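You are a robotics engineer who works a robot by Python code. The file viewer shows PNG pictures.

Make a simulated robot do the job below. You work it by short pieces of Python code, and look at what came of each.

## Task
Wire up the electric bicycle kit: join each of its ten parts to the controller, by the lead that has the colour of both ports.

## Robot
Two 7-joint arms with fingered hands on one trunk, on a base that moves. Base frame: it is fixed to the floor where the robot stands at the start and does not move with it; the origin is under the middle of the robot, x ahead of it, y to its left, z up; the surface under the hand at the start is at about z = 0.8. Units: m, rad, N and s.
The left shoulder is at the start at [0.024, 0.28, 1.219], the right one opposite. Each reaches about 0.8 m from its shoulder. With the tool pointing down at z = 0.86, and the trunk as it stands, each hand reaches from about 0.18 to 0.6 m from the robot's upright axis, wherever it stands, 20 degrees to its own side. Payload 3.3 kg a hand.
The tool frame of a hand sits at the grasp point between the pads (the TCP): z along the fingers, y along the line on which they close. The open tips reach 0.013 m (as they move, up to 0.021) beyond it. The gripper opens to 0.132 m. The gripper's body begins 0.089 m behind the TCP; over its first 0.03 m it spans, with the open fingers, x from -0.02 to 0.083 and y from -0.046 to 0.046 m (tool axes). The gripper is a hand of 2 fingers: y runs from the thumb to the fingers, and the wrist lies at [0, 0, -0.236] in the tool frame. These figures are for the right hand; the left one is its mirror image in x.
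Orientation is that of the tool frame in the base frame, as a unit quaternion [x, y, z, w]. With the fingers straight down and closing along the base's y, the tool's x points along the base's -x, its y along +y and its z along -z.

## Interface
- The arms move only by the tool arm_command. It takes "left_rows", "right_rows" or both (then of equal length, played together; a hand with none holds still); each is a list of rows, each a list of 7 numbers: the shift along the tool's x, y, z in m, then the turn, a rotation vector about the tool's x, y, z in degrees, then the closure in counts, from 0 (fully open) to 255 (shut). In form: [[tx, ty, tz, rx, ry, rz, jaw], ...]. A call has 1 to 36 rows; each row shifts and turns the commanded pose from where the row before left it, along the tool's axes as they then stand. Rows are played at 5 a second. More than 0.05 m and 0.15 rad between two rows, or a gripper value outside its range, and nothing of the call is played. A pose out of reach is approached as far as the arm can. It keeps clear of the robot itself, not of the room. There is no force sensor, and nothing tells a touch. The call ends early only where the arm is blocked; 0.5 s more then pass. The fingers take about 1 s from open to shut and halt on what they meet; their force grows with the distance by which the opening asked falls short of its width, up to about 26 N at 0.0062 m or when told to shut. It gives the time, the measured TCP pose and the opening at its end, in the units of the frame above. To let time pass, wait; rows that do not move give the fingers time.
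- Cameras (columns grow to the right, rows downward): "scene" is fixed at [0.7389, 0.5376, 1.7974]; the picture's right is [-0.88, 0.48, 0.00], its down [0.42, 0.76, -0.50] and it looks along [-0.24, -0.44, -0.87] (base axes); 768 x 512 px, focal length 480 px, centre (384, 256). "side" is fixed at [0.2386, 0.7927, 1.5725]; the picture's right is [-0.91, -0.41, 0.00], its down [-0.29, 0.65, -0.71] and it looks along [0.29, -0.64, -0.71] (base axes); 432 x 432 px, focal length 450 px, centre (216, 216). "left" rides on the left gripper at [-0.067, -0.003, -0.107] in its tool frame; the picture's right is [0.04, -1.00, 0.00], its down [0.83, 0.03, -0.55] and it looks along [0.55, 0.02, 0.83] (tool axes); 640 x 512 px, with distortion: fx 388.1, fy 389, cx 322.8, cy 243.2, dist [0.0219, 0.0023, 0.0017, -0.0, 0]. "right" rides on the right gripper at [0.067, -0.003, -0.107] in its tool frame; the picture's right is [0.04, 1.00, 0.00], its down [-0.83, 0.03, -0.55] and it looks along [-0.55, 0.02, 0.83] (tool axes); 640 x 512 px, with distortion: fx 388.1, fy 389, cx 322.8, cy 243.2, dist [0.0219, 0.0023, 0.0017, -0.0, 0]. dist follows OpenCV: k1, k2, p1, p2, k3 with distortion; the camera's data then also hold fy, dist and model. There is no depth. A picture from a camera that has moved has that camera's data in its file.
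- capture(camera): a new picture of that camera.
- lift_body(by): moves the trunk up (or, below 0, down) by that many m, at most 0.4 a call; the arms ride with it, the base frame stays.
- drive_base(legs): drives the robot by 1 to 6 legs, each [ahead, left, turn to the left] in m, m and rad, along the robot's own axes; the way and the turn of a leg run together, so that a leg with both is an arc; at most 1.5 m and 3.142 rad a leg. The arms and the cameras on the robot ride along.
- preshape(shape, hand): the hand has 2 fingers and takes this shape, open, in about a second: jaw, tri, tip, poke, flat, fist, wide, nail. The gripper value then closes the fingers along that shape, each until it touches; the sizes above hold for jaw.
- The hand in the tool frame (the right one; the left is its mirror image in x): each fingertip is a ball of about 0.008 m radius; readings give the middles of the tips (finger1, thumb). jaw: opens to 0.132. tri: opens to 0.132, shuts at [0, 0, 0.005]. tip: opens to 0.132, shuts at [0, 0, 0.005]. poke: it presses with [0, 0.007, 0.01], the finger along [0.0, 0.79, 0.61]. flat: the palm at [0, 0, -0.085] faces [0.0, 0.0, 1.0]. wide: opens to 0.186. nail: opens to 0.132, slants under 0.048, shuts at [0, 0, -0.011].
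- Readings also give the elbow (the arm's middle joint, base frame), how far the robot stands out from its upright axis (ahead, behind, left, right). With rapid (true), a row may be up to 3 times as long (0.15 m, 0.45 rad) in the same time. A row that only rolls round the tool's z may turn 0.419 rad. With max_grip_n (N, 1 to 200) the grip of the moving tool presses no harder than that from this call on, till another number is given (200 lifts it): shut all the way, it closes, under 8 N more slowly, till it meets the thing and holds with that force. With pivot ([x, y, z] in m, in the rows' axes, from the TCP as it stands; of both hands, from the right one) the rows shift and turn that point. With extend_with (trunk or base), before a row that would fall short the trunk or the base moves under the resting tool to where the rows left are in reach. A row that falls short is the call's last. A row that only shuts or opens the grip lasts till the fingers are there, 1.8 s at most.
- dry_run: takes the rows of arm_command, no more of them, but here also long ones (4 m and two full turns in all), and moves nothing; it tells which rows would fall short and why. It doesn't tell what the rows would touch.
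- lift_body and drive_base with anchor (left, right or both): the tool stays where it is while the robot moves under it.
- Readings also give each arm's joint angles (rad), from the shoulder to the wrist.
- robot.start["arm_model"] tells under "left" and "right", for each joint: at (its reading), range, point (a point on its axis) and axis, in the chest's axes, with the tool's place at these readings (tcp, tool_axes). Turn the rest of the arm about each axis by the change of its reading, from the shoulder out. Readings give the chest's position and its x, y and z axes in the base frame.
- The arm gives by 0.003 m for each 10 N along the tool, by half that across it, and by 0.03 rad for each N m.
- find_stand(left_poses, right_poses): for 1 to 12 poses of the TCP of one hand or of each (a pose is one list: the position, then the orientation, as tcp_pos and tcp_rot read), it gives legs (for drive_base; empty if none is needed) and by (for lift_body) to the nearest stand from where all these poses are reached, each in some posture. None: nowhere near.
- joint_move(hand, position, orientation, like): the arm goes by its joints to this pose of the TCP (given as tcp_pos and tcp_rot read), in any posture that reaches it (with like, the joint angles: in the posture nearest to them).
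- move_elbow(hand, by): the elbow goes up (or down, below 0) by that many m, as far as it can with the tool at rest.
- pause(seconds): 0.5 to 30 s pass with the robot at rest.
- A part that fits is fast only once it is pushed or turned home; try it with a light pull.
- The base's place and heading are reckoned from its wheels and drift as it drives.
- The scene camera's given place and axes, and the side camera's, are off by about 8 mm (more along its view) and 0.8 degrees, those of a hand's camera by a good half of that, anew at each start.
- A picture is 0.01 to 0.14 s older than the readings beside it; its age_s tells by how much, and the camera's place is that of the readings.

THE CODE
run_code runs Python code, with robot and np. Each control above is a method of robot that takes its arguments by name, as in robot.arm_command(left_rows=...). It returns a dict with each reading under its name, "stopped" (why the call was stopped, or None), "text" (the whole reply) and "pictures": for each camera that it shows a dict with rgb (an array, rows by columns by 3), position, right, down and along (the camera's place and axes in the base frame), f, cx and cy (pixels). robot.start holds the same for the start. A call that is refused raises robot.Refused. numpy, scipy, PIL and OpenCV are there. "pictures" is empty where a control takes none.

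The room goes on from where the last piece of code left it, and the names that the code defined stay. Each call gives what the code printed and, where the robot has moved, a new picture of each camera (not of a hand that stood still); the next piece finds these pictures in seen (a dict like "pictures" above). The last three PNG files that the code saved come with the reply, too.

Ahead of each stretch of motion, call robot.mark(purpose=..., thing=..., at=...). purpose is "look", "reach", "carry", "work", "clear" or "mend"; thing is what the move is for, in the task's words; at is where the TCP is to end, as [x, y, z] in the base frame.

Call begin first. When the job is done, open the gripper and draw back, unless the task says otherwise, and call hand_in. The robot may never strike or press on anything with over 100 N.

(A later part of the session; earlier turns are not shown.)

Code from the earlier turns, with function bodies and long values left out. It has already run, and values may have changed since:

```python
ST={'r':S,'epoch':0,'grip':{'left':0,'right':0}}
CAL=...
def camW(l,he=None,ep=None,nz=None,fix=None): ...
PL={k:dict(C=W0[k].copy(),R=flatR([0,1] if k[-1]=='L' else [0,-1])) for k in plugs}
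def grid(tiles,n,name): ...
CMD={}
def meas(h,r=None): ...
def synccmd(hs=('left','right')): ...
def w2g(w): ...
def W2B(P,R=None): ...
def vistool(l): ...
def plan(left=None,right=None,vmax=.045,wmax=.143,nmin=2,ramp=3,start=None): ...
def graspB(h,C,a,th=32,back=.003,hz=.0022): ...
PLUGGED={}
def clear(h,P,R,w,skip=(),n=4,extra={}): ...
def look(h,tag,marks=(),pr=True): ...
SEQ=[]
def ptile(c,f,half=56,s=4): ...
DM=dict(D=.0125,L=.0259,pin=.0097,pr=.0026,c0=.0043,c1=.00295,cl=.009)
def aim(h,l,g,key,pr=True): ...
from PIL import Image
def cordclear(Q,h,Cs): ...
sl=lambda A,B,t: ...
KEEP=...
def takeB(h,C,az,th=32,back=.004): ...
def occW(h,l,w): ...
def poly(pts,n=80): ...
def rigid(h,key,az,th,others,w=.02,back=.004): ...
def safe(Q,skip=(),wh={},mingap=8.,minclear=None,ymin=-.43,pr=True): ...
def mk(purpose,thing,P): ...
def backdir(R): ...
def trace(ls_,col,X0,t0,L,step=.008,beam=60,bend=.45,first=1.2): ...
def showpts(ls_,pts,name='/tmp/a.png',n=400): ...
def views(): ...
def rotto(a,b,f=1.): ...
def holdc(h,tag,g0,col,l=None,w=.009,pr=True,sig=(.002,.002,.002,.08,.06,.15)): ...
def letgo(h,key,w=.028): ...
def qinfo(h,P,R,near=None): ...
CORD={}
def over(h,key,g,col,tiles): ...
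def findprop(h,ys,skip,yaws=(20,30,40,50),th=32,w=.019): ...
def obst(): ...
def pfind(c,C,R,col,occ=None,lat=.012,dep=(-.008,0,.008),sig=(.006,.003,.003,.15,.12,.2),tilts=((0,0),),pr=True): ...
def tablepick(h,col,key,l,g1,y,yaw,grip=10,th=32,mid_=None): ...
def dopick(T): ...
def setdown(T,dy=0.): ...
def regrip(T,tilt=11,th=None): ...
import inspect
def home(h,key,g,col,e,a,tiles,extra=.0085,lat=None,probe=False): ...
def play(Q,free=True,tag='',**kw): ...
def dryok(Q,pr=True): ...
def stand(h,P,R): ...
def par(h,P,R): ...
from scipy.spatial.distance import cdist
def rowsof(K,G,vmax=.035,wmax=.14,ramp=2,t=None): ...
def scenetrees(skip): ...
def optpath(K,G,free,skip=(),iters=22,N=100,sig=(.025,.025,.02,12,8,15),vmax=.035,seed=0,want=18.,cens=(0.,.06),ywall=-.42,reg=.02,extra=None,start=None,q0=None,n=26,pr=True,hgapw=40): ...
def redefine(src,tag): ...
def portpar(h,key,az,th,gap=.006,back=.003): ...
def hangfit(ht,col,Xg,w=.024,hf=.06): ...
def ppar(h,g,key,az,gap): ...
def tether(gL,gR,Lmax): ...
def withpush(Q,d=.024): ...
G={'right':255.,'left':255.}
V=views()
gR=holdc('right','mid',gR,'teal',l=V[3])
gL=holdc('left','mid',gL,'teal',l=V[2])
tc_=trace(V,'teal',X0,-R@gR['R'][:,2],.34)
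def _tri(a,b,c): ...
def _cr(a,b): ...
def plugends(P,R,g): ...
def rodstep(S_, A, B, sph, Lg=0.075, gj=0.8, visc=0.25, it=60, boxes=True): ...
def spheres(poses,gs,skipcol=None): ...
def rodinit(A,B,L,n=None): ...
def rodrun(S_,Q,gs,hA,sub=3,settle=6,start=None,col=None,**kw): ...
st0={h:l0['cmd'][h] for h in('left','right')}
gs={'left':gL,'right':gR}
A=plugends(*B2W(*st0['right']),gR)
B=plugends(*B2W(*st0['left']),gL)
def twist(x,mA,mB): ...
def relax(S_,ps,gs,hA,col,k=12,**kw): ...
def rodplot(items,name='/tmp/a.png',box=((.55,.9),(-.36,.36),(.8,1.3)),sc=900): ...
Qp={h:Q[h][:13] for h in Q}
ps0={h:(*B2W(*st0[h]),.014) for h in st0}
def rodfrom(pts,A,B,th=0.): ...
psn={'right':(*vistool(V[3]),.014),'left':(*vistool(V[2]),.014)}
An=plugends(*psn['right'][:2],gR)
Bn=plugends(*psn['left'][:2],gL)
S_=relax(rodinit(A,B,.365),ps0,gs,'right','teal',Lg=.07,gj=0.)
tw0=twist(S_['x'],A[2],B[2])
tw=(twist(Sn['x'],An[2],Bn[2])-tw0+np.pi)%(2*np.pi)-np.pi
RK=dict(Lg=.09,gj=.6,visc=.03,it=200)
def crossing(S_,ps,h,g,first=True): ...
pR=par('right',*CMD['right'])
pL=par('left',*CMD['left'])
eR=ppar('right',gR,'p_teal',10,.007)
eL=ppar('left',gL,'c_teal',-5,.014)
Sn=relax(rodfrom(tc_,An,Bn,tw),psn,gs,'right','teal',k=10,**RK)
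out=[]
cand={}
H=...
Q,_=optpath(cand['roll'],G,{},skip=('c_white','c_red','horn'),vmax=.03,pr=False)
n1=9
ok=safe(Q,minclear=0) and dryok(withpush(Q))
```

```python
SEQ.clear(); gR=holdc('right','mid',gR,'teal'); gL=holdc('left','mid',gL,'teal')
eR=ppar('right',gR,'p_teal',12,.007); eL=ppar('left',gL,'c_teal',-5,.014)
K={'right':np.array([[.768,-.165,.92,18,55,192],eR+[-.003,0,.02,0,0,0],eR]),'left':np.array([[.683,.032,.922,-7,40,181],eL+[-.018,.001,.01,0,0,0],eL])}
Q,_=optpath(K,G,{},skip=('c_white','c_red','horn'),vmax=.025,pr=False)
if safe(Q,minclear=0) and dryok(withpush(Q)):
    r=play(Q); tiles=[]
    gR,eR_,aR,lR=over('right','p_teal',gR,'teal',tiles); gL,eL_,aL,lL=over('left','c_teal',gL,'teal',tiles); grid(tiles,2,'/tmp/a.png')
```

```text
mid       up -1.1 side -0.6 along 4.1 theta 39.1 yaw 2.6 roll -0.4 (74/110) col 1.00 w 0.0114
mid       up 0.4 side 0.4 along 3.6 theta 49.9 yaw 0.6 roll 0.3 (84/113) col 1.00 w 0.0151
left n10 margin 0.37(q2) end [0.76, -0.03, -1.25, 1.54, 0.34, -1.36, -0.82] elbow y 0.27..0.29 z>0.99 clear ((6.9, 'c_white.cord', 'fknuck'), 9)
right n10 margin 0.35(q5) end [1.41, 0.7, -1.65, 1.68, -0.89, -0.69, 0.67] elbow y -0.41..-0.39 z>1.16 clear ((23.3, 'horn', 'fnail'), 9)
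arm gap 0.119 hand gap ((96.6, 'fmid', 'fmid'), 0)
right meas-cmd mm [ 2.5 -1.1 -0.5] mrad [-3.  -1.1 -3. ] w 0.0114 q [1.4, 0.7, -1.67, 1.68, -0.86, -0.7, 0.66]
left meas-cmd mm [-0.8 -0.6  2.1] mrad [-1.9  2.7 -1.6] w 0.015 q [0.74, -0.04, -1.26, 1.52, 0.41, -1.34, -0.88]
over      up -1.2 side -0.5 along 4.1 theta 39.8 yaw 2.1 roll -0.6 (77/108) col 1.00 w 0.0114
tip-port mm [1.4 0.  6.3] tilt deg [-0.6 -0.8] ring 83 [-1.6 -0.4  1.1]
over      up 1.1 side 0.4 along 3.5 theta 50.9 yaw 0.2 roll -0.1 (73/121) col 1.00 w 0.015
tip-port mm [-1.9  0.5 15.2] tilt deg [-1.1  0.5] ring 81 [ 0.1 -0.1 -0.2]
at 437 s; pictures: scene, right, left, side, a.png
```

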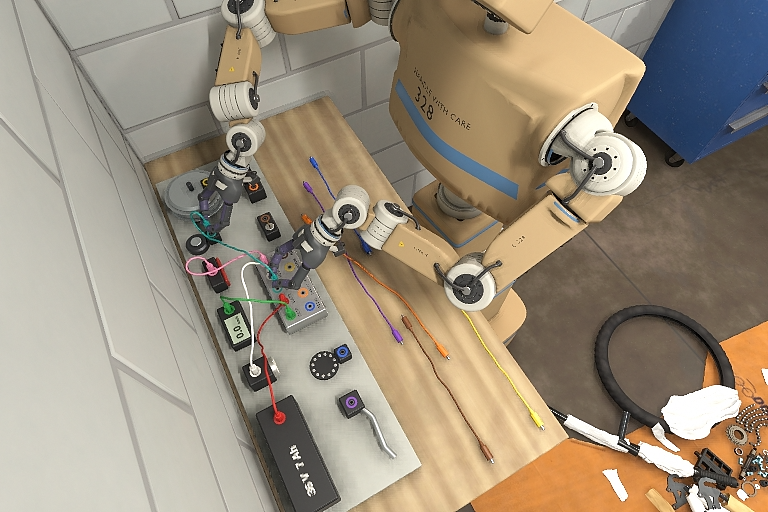

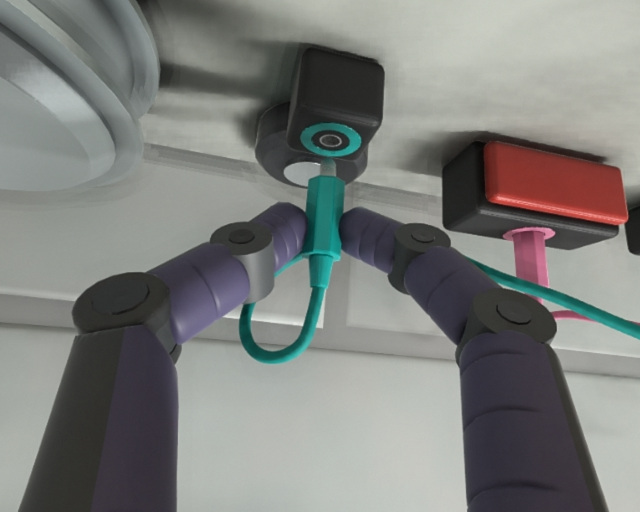

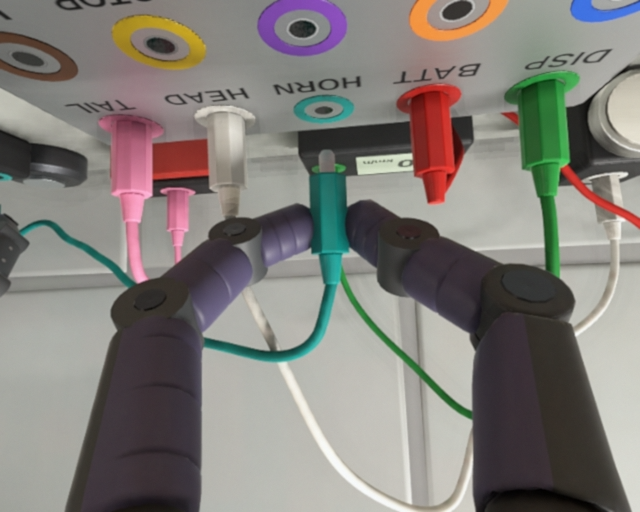

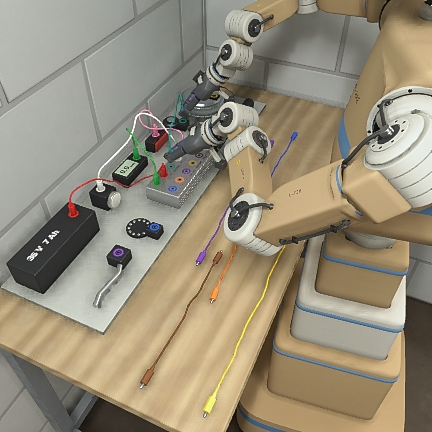

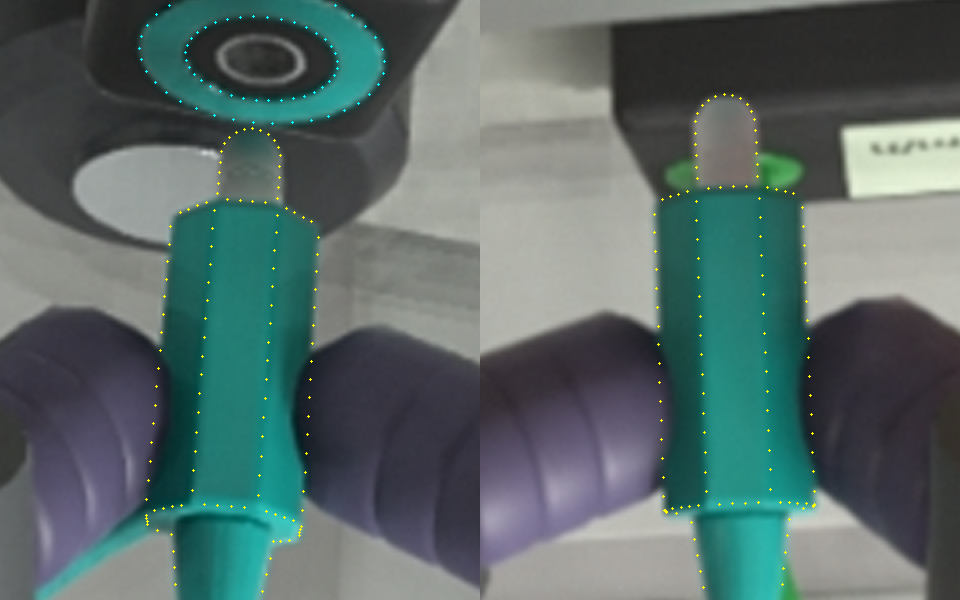

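```python
def seat2(h,key,g,col,e,a,tiles,extra=.0085):
    P,R=CMD[h]; Rn=rotto(a,[0,0,-1],.6 if np.hypot(*a[:2])>.05 else 0)@R; tip=g['C']+g['R'][:,2]*(DM['L']/2+DM['pin']); dP=R@tip-Rn@tip; off0=meas(h)[0]-P
    mk('work',col+' lead',P-e-[0,0,.0097])
    play({h:[(P+dP-[e[0],e[1],0]+[0,0,-max(e[2]-.002,0)*.8],Rn,255.),(P+dP-e+[0,0,-.0036],Rn,255.)]},free=False); lg=meas(h)[0]-CMD[h][0]-off0
    l=look(h,'entering',pr=False); g=holdc(h,'entering',g,col,l=l); e,a=aim(h,l,g,key); tiles.append(g['tile']); f=-backdir(Rn); side=abs(np.cross(f,e)[2]); print('entry lag',np.round(lg*1e3,1),'side %.1f'%(side*1e3))
    if not(e[2]<-.0012 and side<.0018 and lg[2]<.003): return g,e,a,False
    sure=np.hypot(*e[:2])<.0024; e2=e.copy(); e2[:2]=np.clip(e[:2],-.0015,.0015)
    return home(h,key,g,col,e2,a,tiles,extra,probe=not sure)
KEEP['seat2']=seat2
tiles=[]; gR,eR_,aR,okR=seat2('right','p_teal',gR,'teal',eR_,aR,tiles); print(okR)
if okR:
    letgo('right','p_teal',.028)
    gL,eL_,aL,okL=seat2('left','c_teal',gL,'teal',eL_,aL,tiles); print(okL)
grid(tiles,4,'/tmp/a.png')
```

```text
right meas-cmd mm [0.7 1.4 1.3] mrad [-2.  -0.8 -2. ] w 0.0114 q [1.38, 0.69, -1.68, 1.67, -0.83, -0.71, 0.64]
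entering  up -1.3 side -0.6 along 4.2 theta 37.2 yaw 1.2 roll -0.1 (79/110) col 0.98 w 0.0114
tip-port mm [ 0.8  0.6 -2.6] tilt deg [ 2.1 -1.1] ring 77 [-0.5 -0.1  0.2]
entry lag [-1.   2.1  1.6] side 0.5
right meas-cmd mm [1.2 2.6 6.3] mrad [ 6.2 -5.7 -5.7] w 0.0126 q [1.35, 0.69, -1.69, 1.64, -0.77, -0.71, 0.6]
home      up -0.8 side -0.8 along 1.9 theta 36.9 yaw 1.0 roll -0.5 (72/98) col 0.49 w 0.0126
tip-port mm [ 1.7 -0.6 -8.5] tilt deg [ 2.8 -0.8] ring 7 [-18.6  -4.3   9. ]
lag [0.5 1.2 5. ] depth by arm -13.2
right meas-cmd mm [ 0.6  0.8 -2.4] mrad [ 4.   2.4 -2.1] w 0.0126 q [1.36, 0.69, -1.68, 1.65, -0.8, -0.71, 0.62]
pull [-0.2 -0.6 -3.7]
plug rose -0.17 mm against its ring [[0.5, -3.0], [0.0, -3.5]] match 0.94 0.99
True
right meas-cmd mm [-0.9  1.3  1.3] mrad [ 4.7  2.5 -3.9] w 0.0284 q [1.35, 0.69, -1.69, 1.65, -0.79, -0.71, 0.61]
left meas-cmd mm [0.4 0.3 1.1] mrad [-1.6  0.4 -1.3] w 0.015 q [0.72, -0.04, -1.28, 1.47, 0.41, -1.28, -0.86]
entering  up -0.4 side 0.5 along 3.4 theta 54.3 yaw 0.1 roll -0.2 (77/106) col 1.00 w 0.015
tip-port mm [ 1.1 -0.1 -2.7] tilt deg [-4.3  0.8] ring 51 [-0.7 -0.   0.4]
entry lag [-0.  -0.6  1.4] side 0.0
left meas-cmd mm [1.7 0.  8.8] mrad [-8.3 -8.3 -2. ] w 0.015 q [0.71, -0.04, -1.29, 1.44, 0.41, -1.24, -0.85]
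home      up -0.4 side 0.1 along 2.3 theta 54.6 yaw -0.4 roll -0.0 (65/85) col 0.98 w 0.015
tip-port mm [  1.5   0.3 -10.9] tilt deg [-4.2  1. ] ring 22 [-0.8  0.4 -0.2]
lag [ 1.2 -0.3  7.7] depth by arm -10.5
left meas-cmd mm [-0.7  0.1 -1.2] mrad [-0.6  4.8 -3. ] w 0.0145 q [0.71, -0.04, -1.28, 1.46, 0.4, -1.26, -0.86]
pull [-1.2 -0.2 -2.3]
plug rose 0.33 mm against its ring [[-1.75, -5.5], [-0.25, -4.5]] match 0.98 0.99
True
at 444 s; pictures: scene, right, left, side, a.png
```

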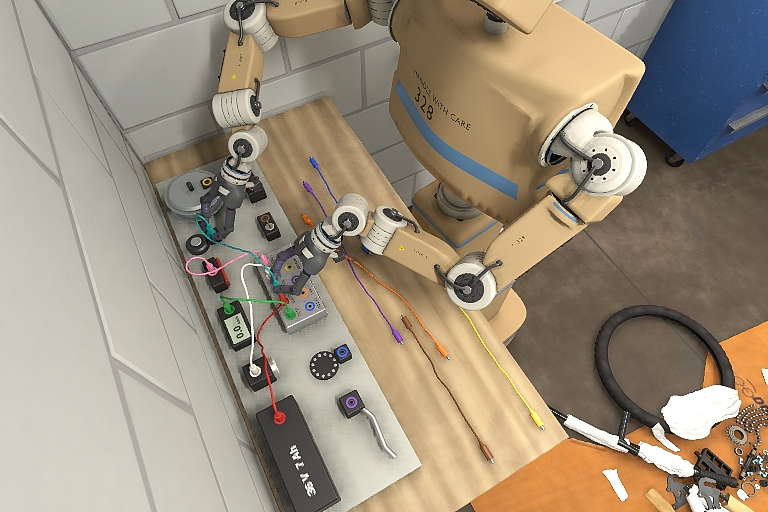

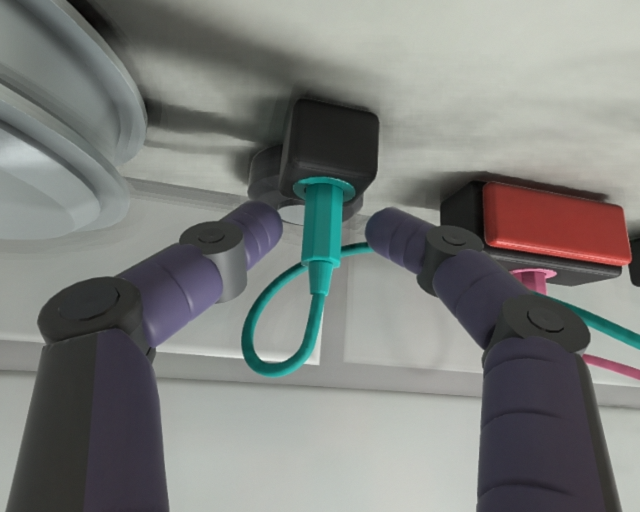

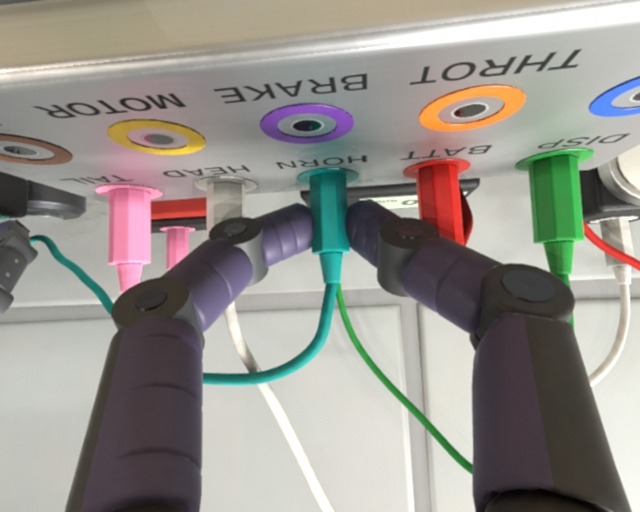

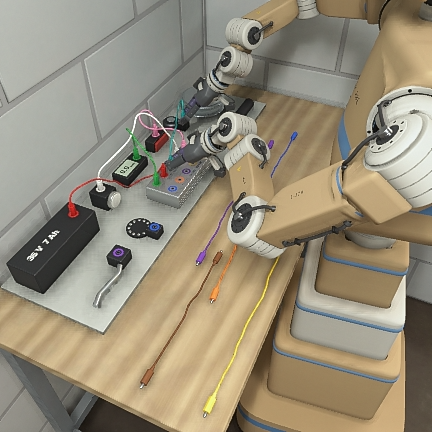

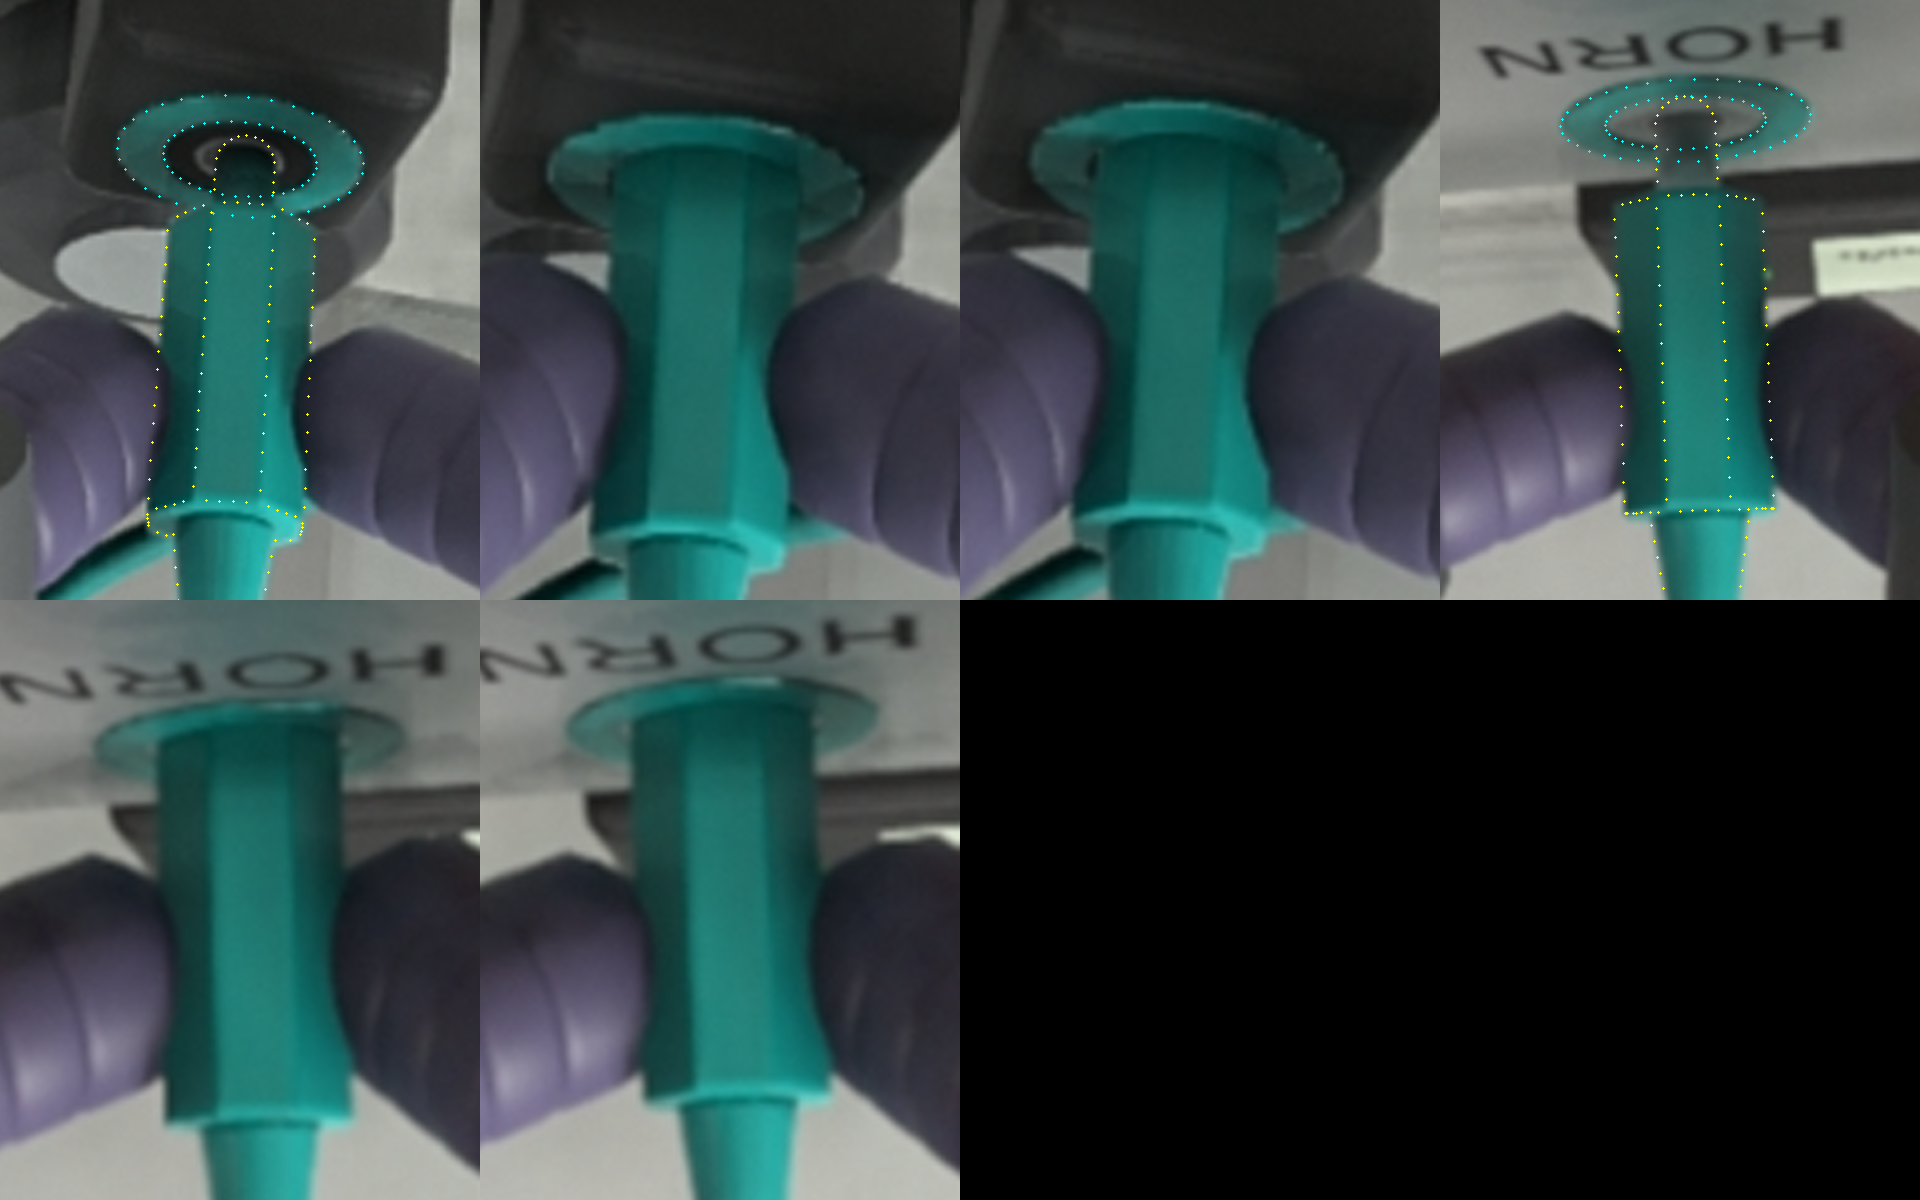

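```python
V=views(); tcd=trace(V,'teal',CAL['W']['p_teal']+[0,0,.035],[0,0,1.],.345); print(np.round(tcd[::3],3)); showpts(V,tcd)
print('left props'); findprop('left',np.arange(.13,.47,.015),('yellow_R','yellow_L'),yaws=(30,40,50))
for key,h,a in (('yellow_R','left',-1),('brown_R','left',-1),('blue_R','left',-1),('purple_R','left',-1),('orange_L','right',1),('blue_L','right',1),('purple_L','right',1),('orange_R','left',-1)):
    v=PL[key]; P,R=graspB(h,v['C'],v['R'][:,2],32,.0035,.0014); print(key,np.round(v['R'][:,2],2),qinfo(h,P,R),clear(h,P,R,.0175,skip=(key,'table'),n=2),stand(h,P,R).replace('\n',' '))
for h,az in(('left',-5),('right',5)): print(h,[rigid(h,'c_purple',az,th,['c_yellow','c_orange','c_teal','c_white','c_red'],w=.0156,back=.004) for th in(35,40,45,55)])
for az in(-10,0,10): print('p_yellow',az,[(th,clear('right',*takeB('right',CAL['W']['p_yellow']+[0,0,.013],az,th,.003),.016,n=1)[0],qinfo('right',*takeB('right',CAL['W']['p_yellow']+[0,0,.013],az,th,.003))) for th in(40,50)])
```

```text
[[ 0.794 -0.188  0.873]
 [ 0.792 -0.192  0.895]
 [ 0.806 -0.204  0.894]
 [ 0.81  -0.2    0.873]
 [ 0.808 -0.181  0.858]
 [ 0.803 -0.159  0.852]
 [ 0.791 -0.14   0.859]
 [ 0.778 -0.122  0.869]
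 [ 0.768 -0.103  0.879]
 [ 0.756 -0.085  0.887]
 [ 0.745 -0.067  0.899]
 [ 0.737 -0.048  0.912]
 [ 0.728 -0.028  0.92 ]
 [ 0.722 -0.005  0.919]
 [ 0.714  0.016  0.913]]
left props
(np.float64(0.13), 30, (5.9, 'pedal', 'fmid'), 7, ([0.5, 0.7, -1.0, 1.7, -0.4, -0.1, 2.1], 0.82))
(np.float64(0.145), 50, (11.3, 'pedal', 'flink'), 6, ([0.2, 0.6, -0.9, 1.9, -0.2, -0.5, 2.0], 0.62))
(np.float64(0.16), 50, (4.7, 'pedal', 'flink'), 21, ([0.3, 0.7, -0.9, 1.9, -0.2, -0.5, 2.1], 0.62))
(np.float64(0.265), 30, (15.3, 'brake', 'fknuck'), 11, ([0.5, 0.9, -0.9, 1.5, -0.5, 0.2, 2.1], 0.93))
(np.float64(0.265), 40, (19.5, 'brake', 'fknuck'), 13, ([0.3, 0.9, -0.7, 1.7, -0.5, 0.0, 2.1], 0.82))
(np.float64(0.265), 50, (21.3, 'purple_L', 'tmid'), 16, ([0.2, 0.9, -0.7, 1.8, -0.3, -0.2, 2.2], 0.69))
(np.float64(0.28), 30, (13.6, 'brake', 'fknuck'), 25, ([0.5, 0.9, -0.8, 1.5, -0.6, 0.3, 2.0], 0.85))
(np.float64(0.28), 40, (19.0, 'brake', 'fknuck'), 28, ([0.3, 0.9, -0.7, 1.7, -0.5, 0.1, 2.1], 0.84))
(np.float64(0.28), 50, (24.8, 'brake', 'fknuck'), 31, ([0.2, 0.9, -0.7, 1.8, -0.3, -0.2, 2.2], 0.71))
(np.float64(0.295), 30, (13.6, 'brake', 'fknuck'), 40, ([0.5, 0.9, -0.9, 1.5, -0.6, 0.3, 2.0], 0.86))
(np.float64(0.295), 40, (19.0, 'brake', 'fknuck'), 37, ([0.3, 1.0, -0.7, 1.6, -0.5, 0.1, 2.1], 0.87))
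(np.float64(0.295), 50, (24.3, 'brake', 'fnail'), 33, ([0.2, 0.9, -0.7, 1.8, -0.3, -0.1, 2.2], 0.74))
(np.float64(0.31), 30, (13.6, 'brake', 'fknuck'), 33, ([0.6, 1.0, -0.9, 1.4, -0.6, 0.4, 2.0], 0.88))
(np.float64(0.31), 40, (19.2, 'brake', 'fknuck'), 29, ([0.4, 1.0, -0.7, 1.6, -0.5, 0.2, 2.1], 0.9))
(np.float64(0.31), 50, (24.3, 'brake', 'fnail'), 25, ([0.2, 0.9, -0.6, 1.8, -0.4, -0.1, 2.2], 0.76))
(np.float64(0.325), 30, (18.3, 'brake', 'fknuck'), 30, ([0.5, 1.0, -0.9, 1.4, -0.7, 0.4, 2.0], 0.81))
(np.float64(0.325), 40, (21.9, 'brake', 'fnail'), 27, ([0.4, 1.0, -0.8, 1.6, -0.5, 0.2, 2.1], 0.9))
(np.float64(0.325), 50, (24.3, 'brake', 'fnail'), 24, ([0.2, 1.0, -0.6, 1.7, -0.4, -0.0, 2.2], 0.79))
(np.float64(0.34), 30, (22.1, 'brake', 'fnail'), 30, ([0.6, 1.0, -0.9, 1.3, -0.6, 0.5, 2.0], 0.83))
(np.float64(0.34), 40, (24.8, 'brake', 'fnail'), 27, ([0.4, 1.0, -0.8, 1.5, -0.5, 0.3, 2.1], 0.9))
(np.float64(0.34), 50, (27.8, 'brake', 'fnail'), 24, ([0.2, 1.0, -0.6, 1.7, -0.4, 0.0, 2.2], 0.83))
(np.float64(0.355), 30, (30.1, 'brake', 'fnail'), 30, ([0.6, 1.0, -0.9, 1.3, -0.7, 0.5, 1.9], 0.77))
(np.float64(0.355), 40, (33.2, 'brake', 'fnail'), 27, ([0.4, 1.0, -0.7, 1.5, -0.5, 0.3, 2.1], 0.93))
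(np.float64(0.355), 50, (36.8, 'brake', 'fnail'), 24, ([0.2, 1.0, -0.6, 1.7, -0.4, 0.1, 2.2], 0.85))
(np.float64(0.37), 30, (41.5, 'brake', 'fnail'), 32, ([0.6, 1.0, -1.0, 1.2, -0.7, 0.6, 1.9], 0.79))
(np.float64(0.37), 40, (45.1, 'brake', 'fnail'), 30, ([0.4, 1.0, -0.7, 1.4, -0.5, 0.3, 2.1], 0.94))
(np.float64(0.37), 50, (48.8, 'brake', 'fnail'), 29, ([0.2, 1.0, -0.6, 1.6, -0.4, 0.1, 2.2], 0.85))
(np.float64(0.385), 30, (54.7, 'brake', 'fnail'), 40, ([0.7, 1.0, -1.0, 1.1, -0.7, 0.6, 1.9], 0.81))
(np.float64(0.385), 40, (58.3, 'brake', 'fnail'), 39, ([0.4, 1.0, -0.8, 1.4, -0.5, 0.4, 2.1], 0.95))
(np.float64(0.385), 50, (56.5, 'brake', 'tnail'), 40, ([0.2, 1.0, -0.6, 1.6, -0.4, 0.2, 2.2], 0.85))
(np.float64(0.4), 30, (58.2, 'brown_L.rel', 'palm'), 51, ([0.8, 1.0, -1.1, 1.1, -0.6, 0.7, 1.9], 0.83))
(np.float64(0.4), 40, (54.9, 'brown_L', 'wrist'), 51, ([0.4, 1.0, -0.7, 1.3, -0.6, 0.4, 2.0], 0.88))
(np.float64(0.4), 50, (56.8, 'brown_L.rel', 'wrist'), 53, ([0.2, 1.1, -0.6, 1.5, -0.4, 0.2, 2.2], 0.85))
(np.float64(0.415), 30, (53.6, 'brown_L.rel', 'palm'), 63, ([0.8, 1.0, -1.2, 1.0, -0.6, 0.8, 1.9], 0.85))
(np.float64(0.415), 40, (53.2, 'brown_L', 'wrist'), 64, ([0.5, 1.1, -0.8, 1.3, -0.6, 0.5, 2.0], 0.89))
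(np.float64(0.415), 50, (53.3, 'brown_L', 'wrist'), 66, ([0.2, 1.1, -0.6, 1.5, -0.4, 0.3, 2.2], 0.85))
(np.float64(0.43), 30, (50.2, 'brown_L', 'palm'), 77, ([0.9, 1.0, -1.3, 0.9, -0.6, 0.9, 1.9], 0.87))
(np.float64(0.43), 40, (48.4, 'brown_L.rel', 'palm'), 78, ([0.5, 1.0, -0.8, 1.2, -0.6, 0.5, 2.0], 0.84))
(np.float64(0.43), 50, (50.9, 'brown_L', 'wrist'), 81, ([0.2, 1.1, -0.6, 1.4, -0.5, 0.3, 2.1], 0.9))
(np.float64(0.445), 30, (48.2, 'brown_L', 'palm'), 91, ([0.9, 1.0, -1.4, 0.8, -0.5, 0.9, 2.0], 0.8))
(np.float64(0.445), 40, (44.9, 'brown_L', 'palm'), 92, ([0.6, 1.1, -0.9, 1.1, -0.6, 0.6, 2.0], 0.85))
(np.float64(0.445), 50, (45.7, 'brown_L.rel', 'palm'), 95, ([0.3, 1.1, -0.6, 1.4, -0.5, 0.4, 2.1], 0.9))
(np.float64(0.46), 30, (48.1, 'brown_L', 'palm'), 105, ([1.0, 1.0, -1.5, 0.7, -0.4, 1.0, 2.0], 0.7))
(np.float64(0.46), 40, (42.8, 'brown_L', 'palm'), 107, ([0.6, 1.1, -1.0, 1.0, -0.6, 0.7, 2.0], 0.87))
(np.float64(0.46), 50, (42.2, 'brown_L', 'palm'), 110, ([0.3, 1.1, -0.6, 1.3, -0.5, 0.4, 2.1], 0.93))
yellow_R [ 0. -1.  0.] ([0.4, 0.8, -1.2, 2.1, -0.7, -0.1, 2.1], 0.46, [0.26, 0.48, 1.02]) [(79.3, 'blue_L.pin', 'fknuck'), (81.9, 'blue_L', 'fknuck')] legs: [] by: 0.0
brown_R [ 0. -1.  0.] ([0.8, 0.9, -1.2, 1.5, -0.9, 0.6, 1.9], 0.55, [0.31, 0.51, 1.08]) [(-7.9, 'purple_L', 'fknuck'), (-3.8, 'purple_L.pin', 'fknuck')] legs: [] by: 0.0
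blue_R [ 0. -1.  0.] None [(12.3, 'purple_R', 'fmid'), (12.4, 'purple_R.pin', 'fmid')] legs: [[0.0, -0.075, 0.0]] by: -0.1
purple_R [ 0. -1.  0.] ([0.9, -0.3, -1.5, 0.8, -0.6, 0.1, 2.2], 0.07, [0.41, 0.19, 1.05]) [(23.5, 'orange_R.pin', 'fmid'), (27.8, 'orange_R', 'fprox')] legs: [] by: -0.2
orange_L [0. 1. 0.] ([0.7, -0.2, -1.4, 1.1, -0.4, -0.3, 2.2], 0.16, [0.43, -0.16, 1.0]) [(22.4, 'brown_R.rel', 'fmid'), (23.6, 'purple_L.pin', 'fmid')] legs: [] by: -0.4
blue_L [0. 1. 0.] ([0.3, 0.7, -0.9, 1.9, -0.7, -0.2, 2.1], 0.59, [0.37, -0.43, 0.99]) [(62.0, 'orange_R.rel', 'palm'), (65.7, 'orange_R', 'palm')] legs: [] by: 0.0
purple_L [0. 1. 0.] ([0.6, -0.1, -1.0, 1.2, -0.7, -0.3, 2.0], 0.35, [0.44, -0.22, 0.98]) [(-4.2, 'brown_R', 'tknuck'), (-0.1, 'brown_R.pin', 'tknuck')] legs: [] by: -0.2
orange_R [ 0.29 -0.96  0.  ] ([0.6, -0.0, -1.1, 1.3, -0.6, -0.3, 2.1], 0.39, [0.37, 0.27, 0.98]) [(9.9, 'plate', 'fknuck'), (31.5, 'ctrl', 'fmid')] legs: [] by: -0.1
left [(-1.3, 'c_yellow', 'rel', 'fknuck'), (-0.6, 'c_yellow', 'body', 'fknuck'), (-0.3, 'c_yellow', 'body', 'fknuck'), (0.8, 'c_yellow', 'body', 'fknuck')]
right [(-1.3, 'c_orange', 'rel', 'fknuck'), (-0.6, 'c_orange', 'body', 'fknuck'), (-0.2, 'c_orange', 'body', 'fknuck'), (0.8, 'c_yellow', 'body', 'tknuck')]
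p_yellow -10 [(40, (6.4, 'motorport', 'fnail'), ([0.2, 0.2, 0.1, 1.9, -0.2, -1.5, -1.1], 0.54, [0.36, -0.32, 0.94])), (50, (7.1, 'motorport', 'fnail'), ([0.1, 0.6, -0.3, 2.0, -0.1, -1.2, -0.6], 0.52, [0.35, -0.43, 0.98]))]
p_yellow 0 [(40, (6.6, 'motorport', 'tnail'), ([0.3, -0.1, 0.5, 1.9, -0.4, -1.5, -1.5], 0.32, [0.37, -0.25, 0.94])), (50, (7.3, 'motorport', 'tnail'), ([0.1, 0.6, -0.0, 2.0, -0.6, -1.1, -0.5], 0.53, [0.34, -0.43, 0.98]))]
p_yellow 10 [(40, (6.3, 'motorport', 'tnail'), ([0.4, 0.6, 0.1, 1.8, -1.4, -1.0, -0.1], 0.1, [0.4, -0.43, 1.0])), (50, (7.0, 'motorport', 'tnail'), ([0.1, 0.5, 0.2, 1.9, -0.9, -0.9, -0.5], 0.56, [0.34, -0.42, 0.97]))]
at 444 s; pictures: scene, side, a.png
```

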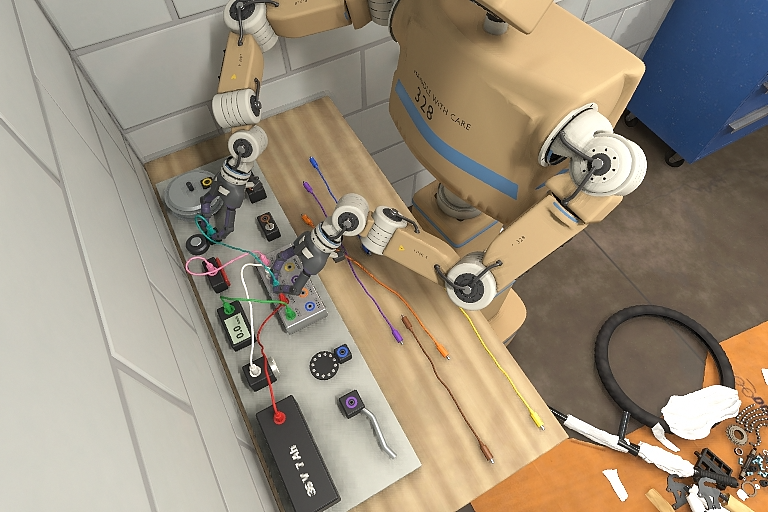

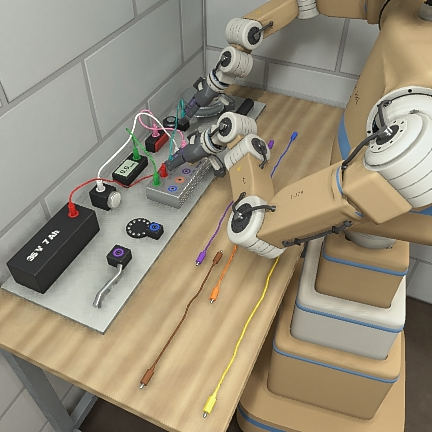

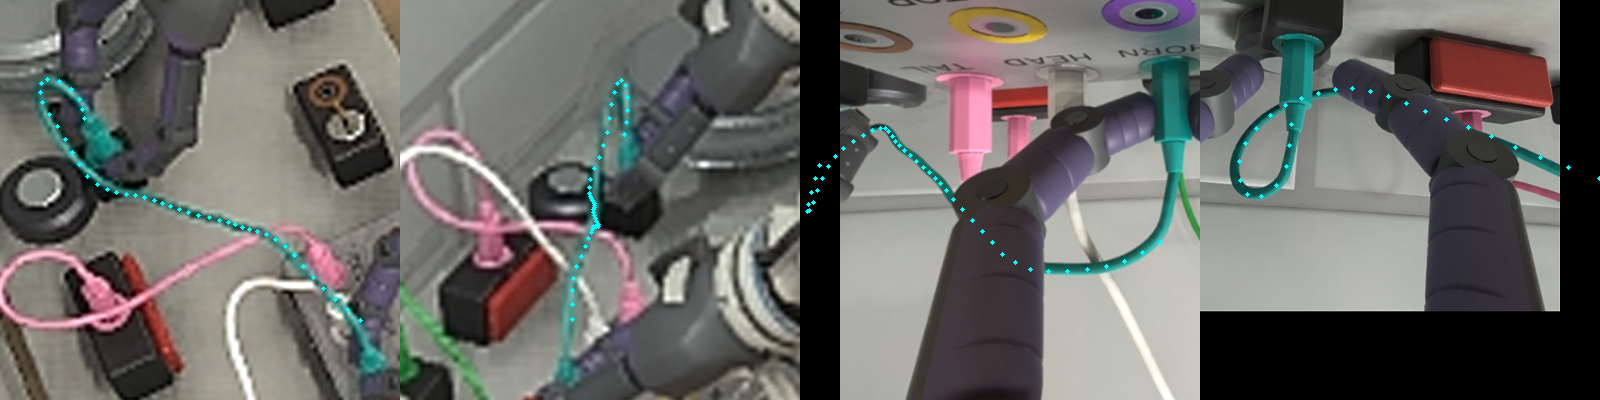

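```python
CORD['teal']=np.vstack([tcd,[[.7135,.026,.9],[.7146,.027,.887]]]); PLUGGED['c_teal']=1
pL=par('left',*CMD['left'])-[0,0,.003,0,0,0]; pR=par('right',*CMD['right']); bL=np.r_[backdir(CMD['left'][1]),0,0,0]; bR=np.r_[backdir(CMD['right'][1]),0,0,0]
hov=par('left',*W2B(*graspB('left',PL['yellow_R']['C'],[0,-1,0],32,.0035,.0014)))+[.002,.012,.03,0,0,0]
K={'left':np.array([pL+bL*.024+[0,0,.005,0,0,0],[.645,.06,.925,-20,36,170],[.55,.13,.93,-50,28,105],[.43,.11,.88,-80,28,25],hov]),
   'right':np.array([pR+bR*.018+[0,0,.008,0,0,0],[.755,-.18,.915,12,50,182],[.70,-.13,.97,20,48,180],[.61,-.05,.96,35,45,180],[.56,0,.925,42,45,180]])}
gl=w2g(.019); G={'left':[gl,gl,gl,gl,w2g(.0175)],'right':[ST['grip']['right']]*3+[w2g(.024)]*2}
sv=ST['grip']['left']; ST['grip']['left']=gl
Q,Kb=optpath(K,G,{'right':[(1,(.01,.01,.012,8,8,6)),2,3,(4,(.012,.012,.012,8,6,0))],'left':[(1,(.01,.01,.01,6,6,8)),2,3]},skip=('c_teal','p_teal','yellow_R'),start={'left':pL},reg=.04,iters=20)
ST['grip']['left']=sv
```

```text
left end q [0.23, 0.77, -0.82, 2.14, -0.95, -0.1, 2.1] elbow [0.23, 0.47, 1.0] min y 0.277 margin 0.33
   clearance 9.0 (mid 52.9) body 0.047
right end q [1.37, 0.43, -1.62, 2.31, -1.12, -0.92, 0.88] elbow [0.55, -0.34, 1.16] min y -0.419 margin 0.27
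   clearance 13.4 (mid 21.3) body 0.056
   gap 142 {'leftlen': 3.3, 'rightlen': 1.8, 't': 2.1}
cost 61.0 -> 7.6 59 s
left [[0.689, 0.029, 0.875, -5.0, 40.0, 181.0], [0.638, 0.059, 0.921, -20.0, 33.0, 165.0], [0.546, 0.111, 0.912, -49.0, 29.0, 100.0], [0.43, 0.095, 0.88, -80.0, 32.0, 32.0], [0.379, 0.074, 0.84, -90.0, 32.0, 0.0]]
right [[0.771, -0.189, 0.865, 9.0, 51.0, 184.0], [0.757, -0.179, 0.916, 11.0, 50.0, 181.0], [0.719, -0.11, 0.955, 27.0, 48.0, 180.0], [0.634, -0.051, 0.959, 41.0, 48.0, 182.0], [0.572, 0.002, 0.925, 49.0, 45.0, 180.0]]
at 444 s; pictures: none, as the robot has not moved
```

```python
mk('clear','teal lead',Kb['left'][1][:3]); letgo('left','c_teal',.019)
Q,_=optpath(Kb,G,{},skip=('c_teal','p_teal','yellow_R'),pr=False); cordclear(Q,'left',obst()); cordclear(Q,'right',obst())
ok=safe(Q,skip=('c_teal','p_teal','yellow_R'),minclear=0) and dryok(Q); print(ST['r']['left_width'],ok)
def tablelook(h,key,col,lat=.008):
    l=look(h,'hover',pr=False); c=camW(l)
    g1=pfind(c,PL[key]['C'],PL[key]['R'],col,occ=occW(h,l,.0175),lat=lat,dep=(0,),sig=(.0004,.003,.003,.1,.01,.05)); Image.fromarray(ptile(c,g1,(50,60),4)).save('/tmp/a.png'); return l,g1
KEEP['tablelook']=tablelook
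if ok:
    mk('reach','yellow lead',Q['left'][-1][0]); r=play(Q); print(r['right_elbow']); l,g1=tablelook('left','yellow_R','yellow')
```

```text
left meas-cmd mm [0.3 0.3 1.8] mrad [ 0.4  4.8 -0.4] w 0.0184 q [0.71, -0.04, -1.28, 1.46, 0.4, -1.26, -0.85]
left cord clearance (14.1, 0, 'tknuck') end (285.2, 22, 'fmid')
right cord clearance (18.6, 0, 'fnail') end (117.4, 22, 'tnail')
left n23 margin 0.25(q4) end [0.2, 0.75, -0.78, 2.14, -0.98, -0.1, 2.09] elbow y 0.27..0.48 z>0.95 clear ((5.8, 'c_red', 'tnail'), 0)
right n23 margin 0.20(q4) end [1.38, 0.43, -1.63, 2.31, -1.11, -0.92, 0.88] elbow y -0.42..-0.34 z>1.16 clear ((8.5, 'horn', 'fnail'), 0)
arm gap 0.158 hand gap ((136.8, 'fknuck', 'fmid'), 0)
0.0184 True
left meas-cmd mm [ 1.4  0.  -4.9] mrad [-2.3 -8.9 -1.5] w 0.0161 q [0.16, 0.71, -0.72, 2.12, -1.02, -0.12, 2.05]
right meas-cmd mm [-0.4 -1.2 -1.4] mrad [-7.6 -4.1 -5.6] w 0.0232 q [1.39, 0.44, -1.67, 2.32, -1.09, -0.94, 0.89]
[0.5506, -0.3373, 1.1635]
yellow C [0.3773 0.0537 0.805 ] axis [-0. -1.  0.] 99/139 col 0.70
at 451 s; pictures: scene, right, left, side, a.png
```

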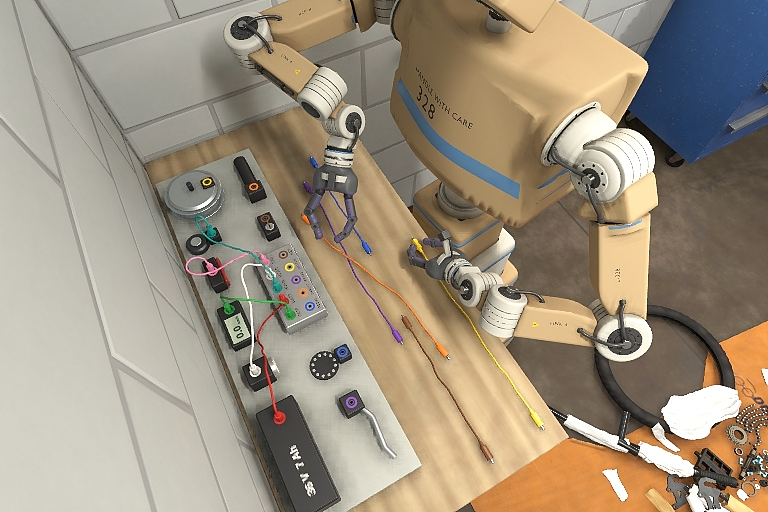

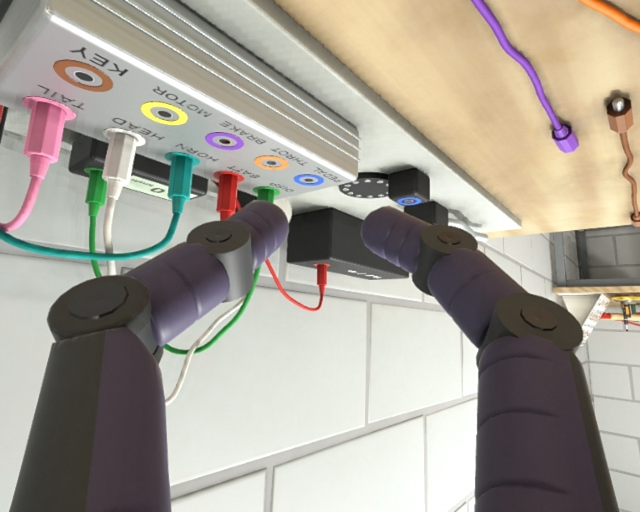

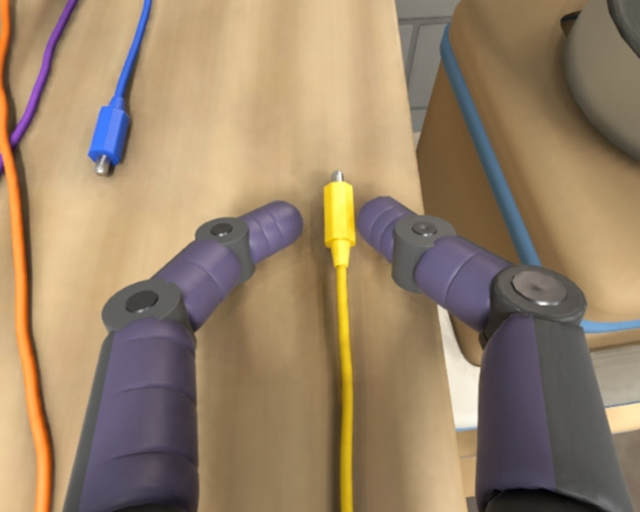

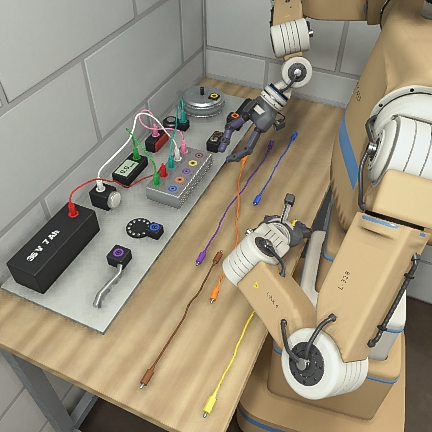

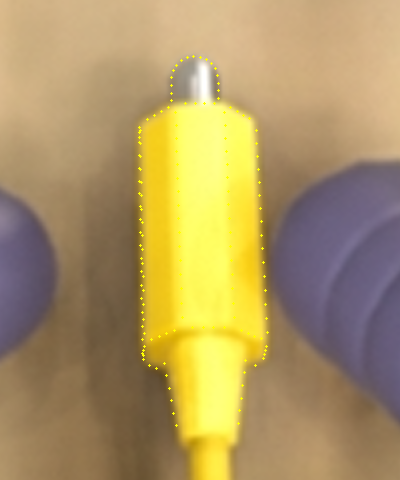

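```python
src=inspect.getsource(dopick).replace("P2=Pg-[0,0,np.clip(bz-.8078,0,.003)*1.3]","P2=Pg-[0,0,min(np.clip(bz-.8078,0,.003)*1.3,max(.0035-(Pm-CMD[h][0])[2],0))]"); redefine(src,'dopick2')
T=tablepick('left','yellow','yellow_R',l,g1,.27,43,mid_=lambda Pg,Rg,Pq,Rq:[(Pg+(Pq-Pg)*[.2,.12,0]+[0,0,.07],sl(Rg,Rq,.25),255.),(Pg+(Pq-Pg)*[.68,.62,0]+[0,0,.085],sl(Rg,Rq,.8),255.)])
Q2=plan(left=T['KC'],vmax=.022,ramp=1,start={'left':(T['Pg'],T['Rg'])})
okd=dryok({'left':T['Q1']['left']+Q2['left']}); print(T['ok'],okd,len(Q2['left']))
if T['ok'] and okd: dopick(T)
```

```text
left vis-cmd mm [ 1.8  1.2 -6. ] mrad [-1.8 -9.7  0.6]
left n23 margin 0.28(q4) end [0.32, 0.83, -0.59, 1.6, -0.66, 0.05, 2.22] elbow y 0.45..0.51 z>0.98 clear ((22.7, 'brake', 'fknuck'), 22)
arm gap 0.168 hand gap ((111.1, 'fnail', 'fknuck'), 10)
plate clearance on the carry 1.1
True True 19
left meas-cmd mm [-0.7 -0.4  2.9] mrad [-0.4 -0.7  3.2] w 0.0161 q [0.14, 0.65, -0.76, 2.03, -0.99, -0.15, 1.96]
left meas-cmd mm [-2.9 -1.9  3.1] mrad [-1.6  1.9  5. ] w 0.0074 q [0.13, 0.66, -0.77, 2.03, -0.99, -0.15, 1.96]
ball z 0.8095 -> 0.8091 [[0.001, 0.0123, 0.0051], [-0.0003, -0.0144, 0.0051]]
left meas-cmd mm [-1.2 -2.   2. ] mrad [-0.7 -3.5 -0.3] w 0.0086 q [0.24, 0.78, -0.44, 1.64, -0.75, -0.0, 2.18]
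at        up -4.1 side 0.1 along 3.4 theta 32.6 yaw -0.2 roll -0.9 (91/128) col 0.69 w 0.0086
shut      up -3.5 side -0.2 along 3.2 theta 31.8 yaw -0.6 roll -1.8 (81/104) col 0.70 w 0.0086
propped   up -3.7 side 0.1 along 2.7 theta 34.0 yaw -0.2 roll -3.7 (89/113) col 0.83 w 0.0086
plug [0.621  0.2679 0.8182] want [0.6236 0.2671 0.8164]
at 457 s; pictures: scene, left, side, a.png
```

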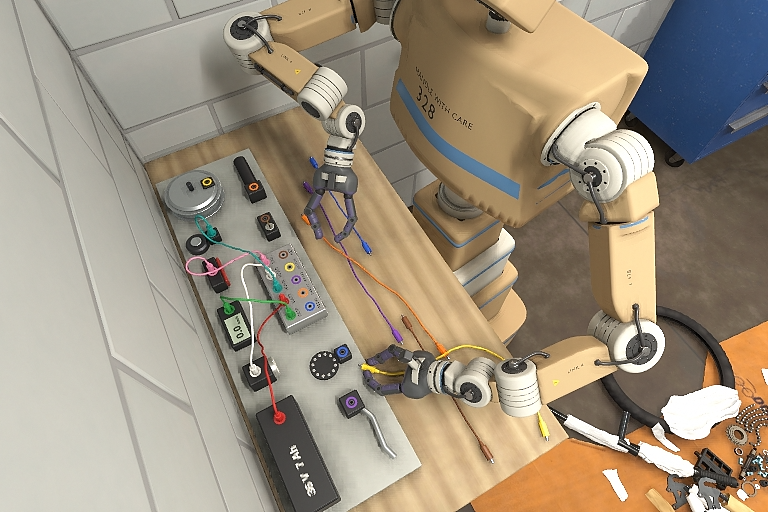

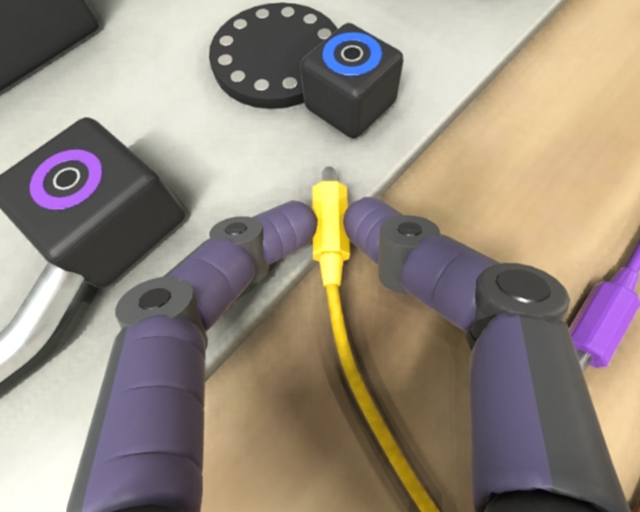

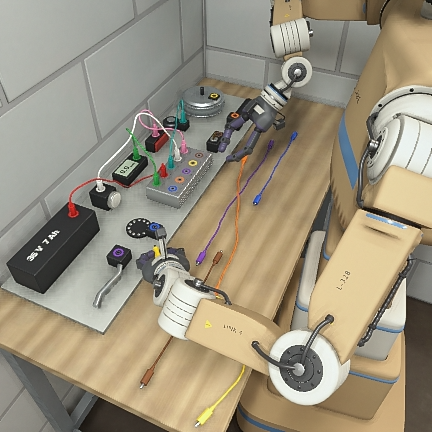

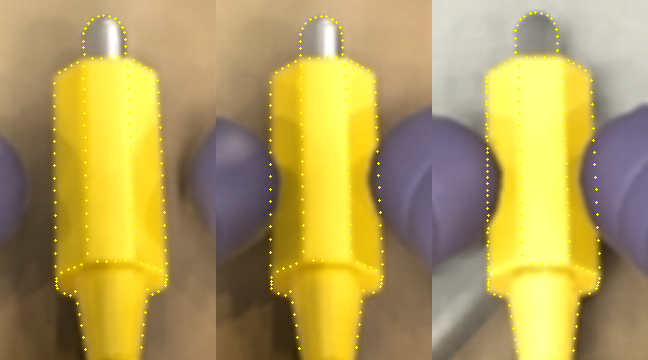

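```python
g2=setdown(T); print(np.round(g2['R'][:,2],2))
if abs(g2['R'][2,2])<.12 and g2['good']>55:
    gL=regrip(T,th=36)
grid(SEQ,len(SEQ),'/tmp/a.png')
```

```text
move [ 2.6 -0.8 -1.8] [(19.5, 'brake', 'fknuck'), (28.4, 'pedal', 'tnail')]
left meas-cmd mm [-1.  -2.6  3.2] mrad [ 0.9 -4.2  0.6] w 0.0179 q [0.25, 0.78, -0.45, 1.63, -0.75, -0.0, 2.17]
yellow C [0.6233 0.2672 0.8164] axis [ 0.69 -0.73 -0.02] 35/81 col 0.15
[ 0.69 -0.73 -0.02]
at 459 s; pictures: scene, left, side, a.png
```

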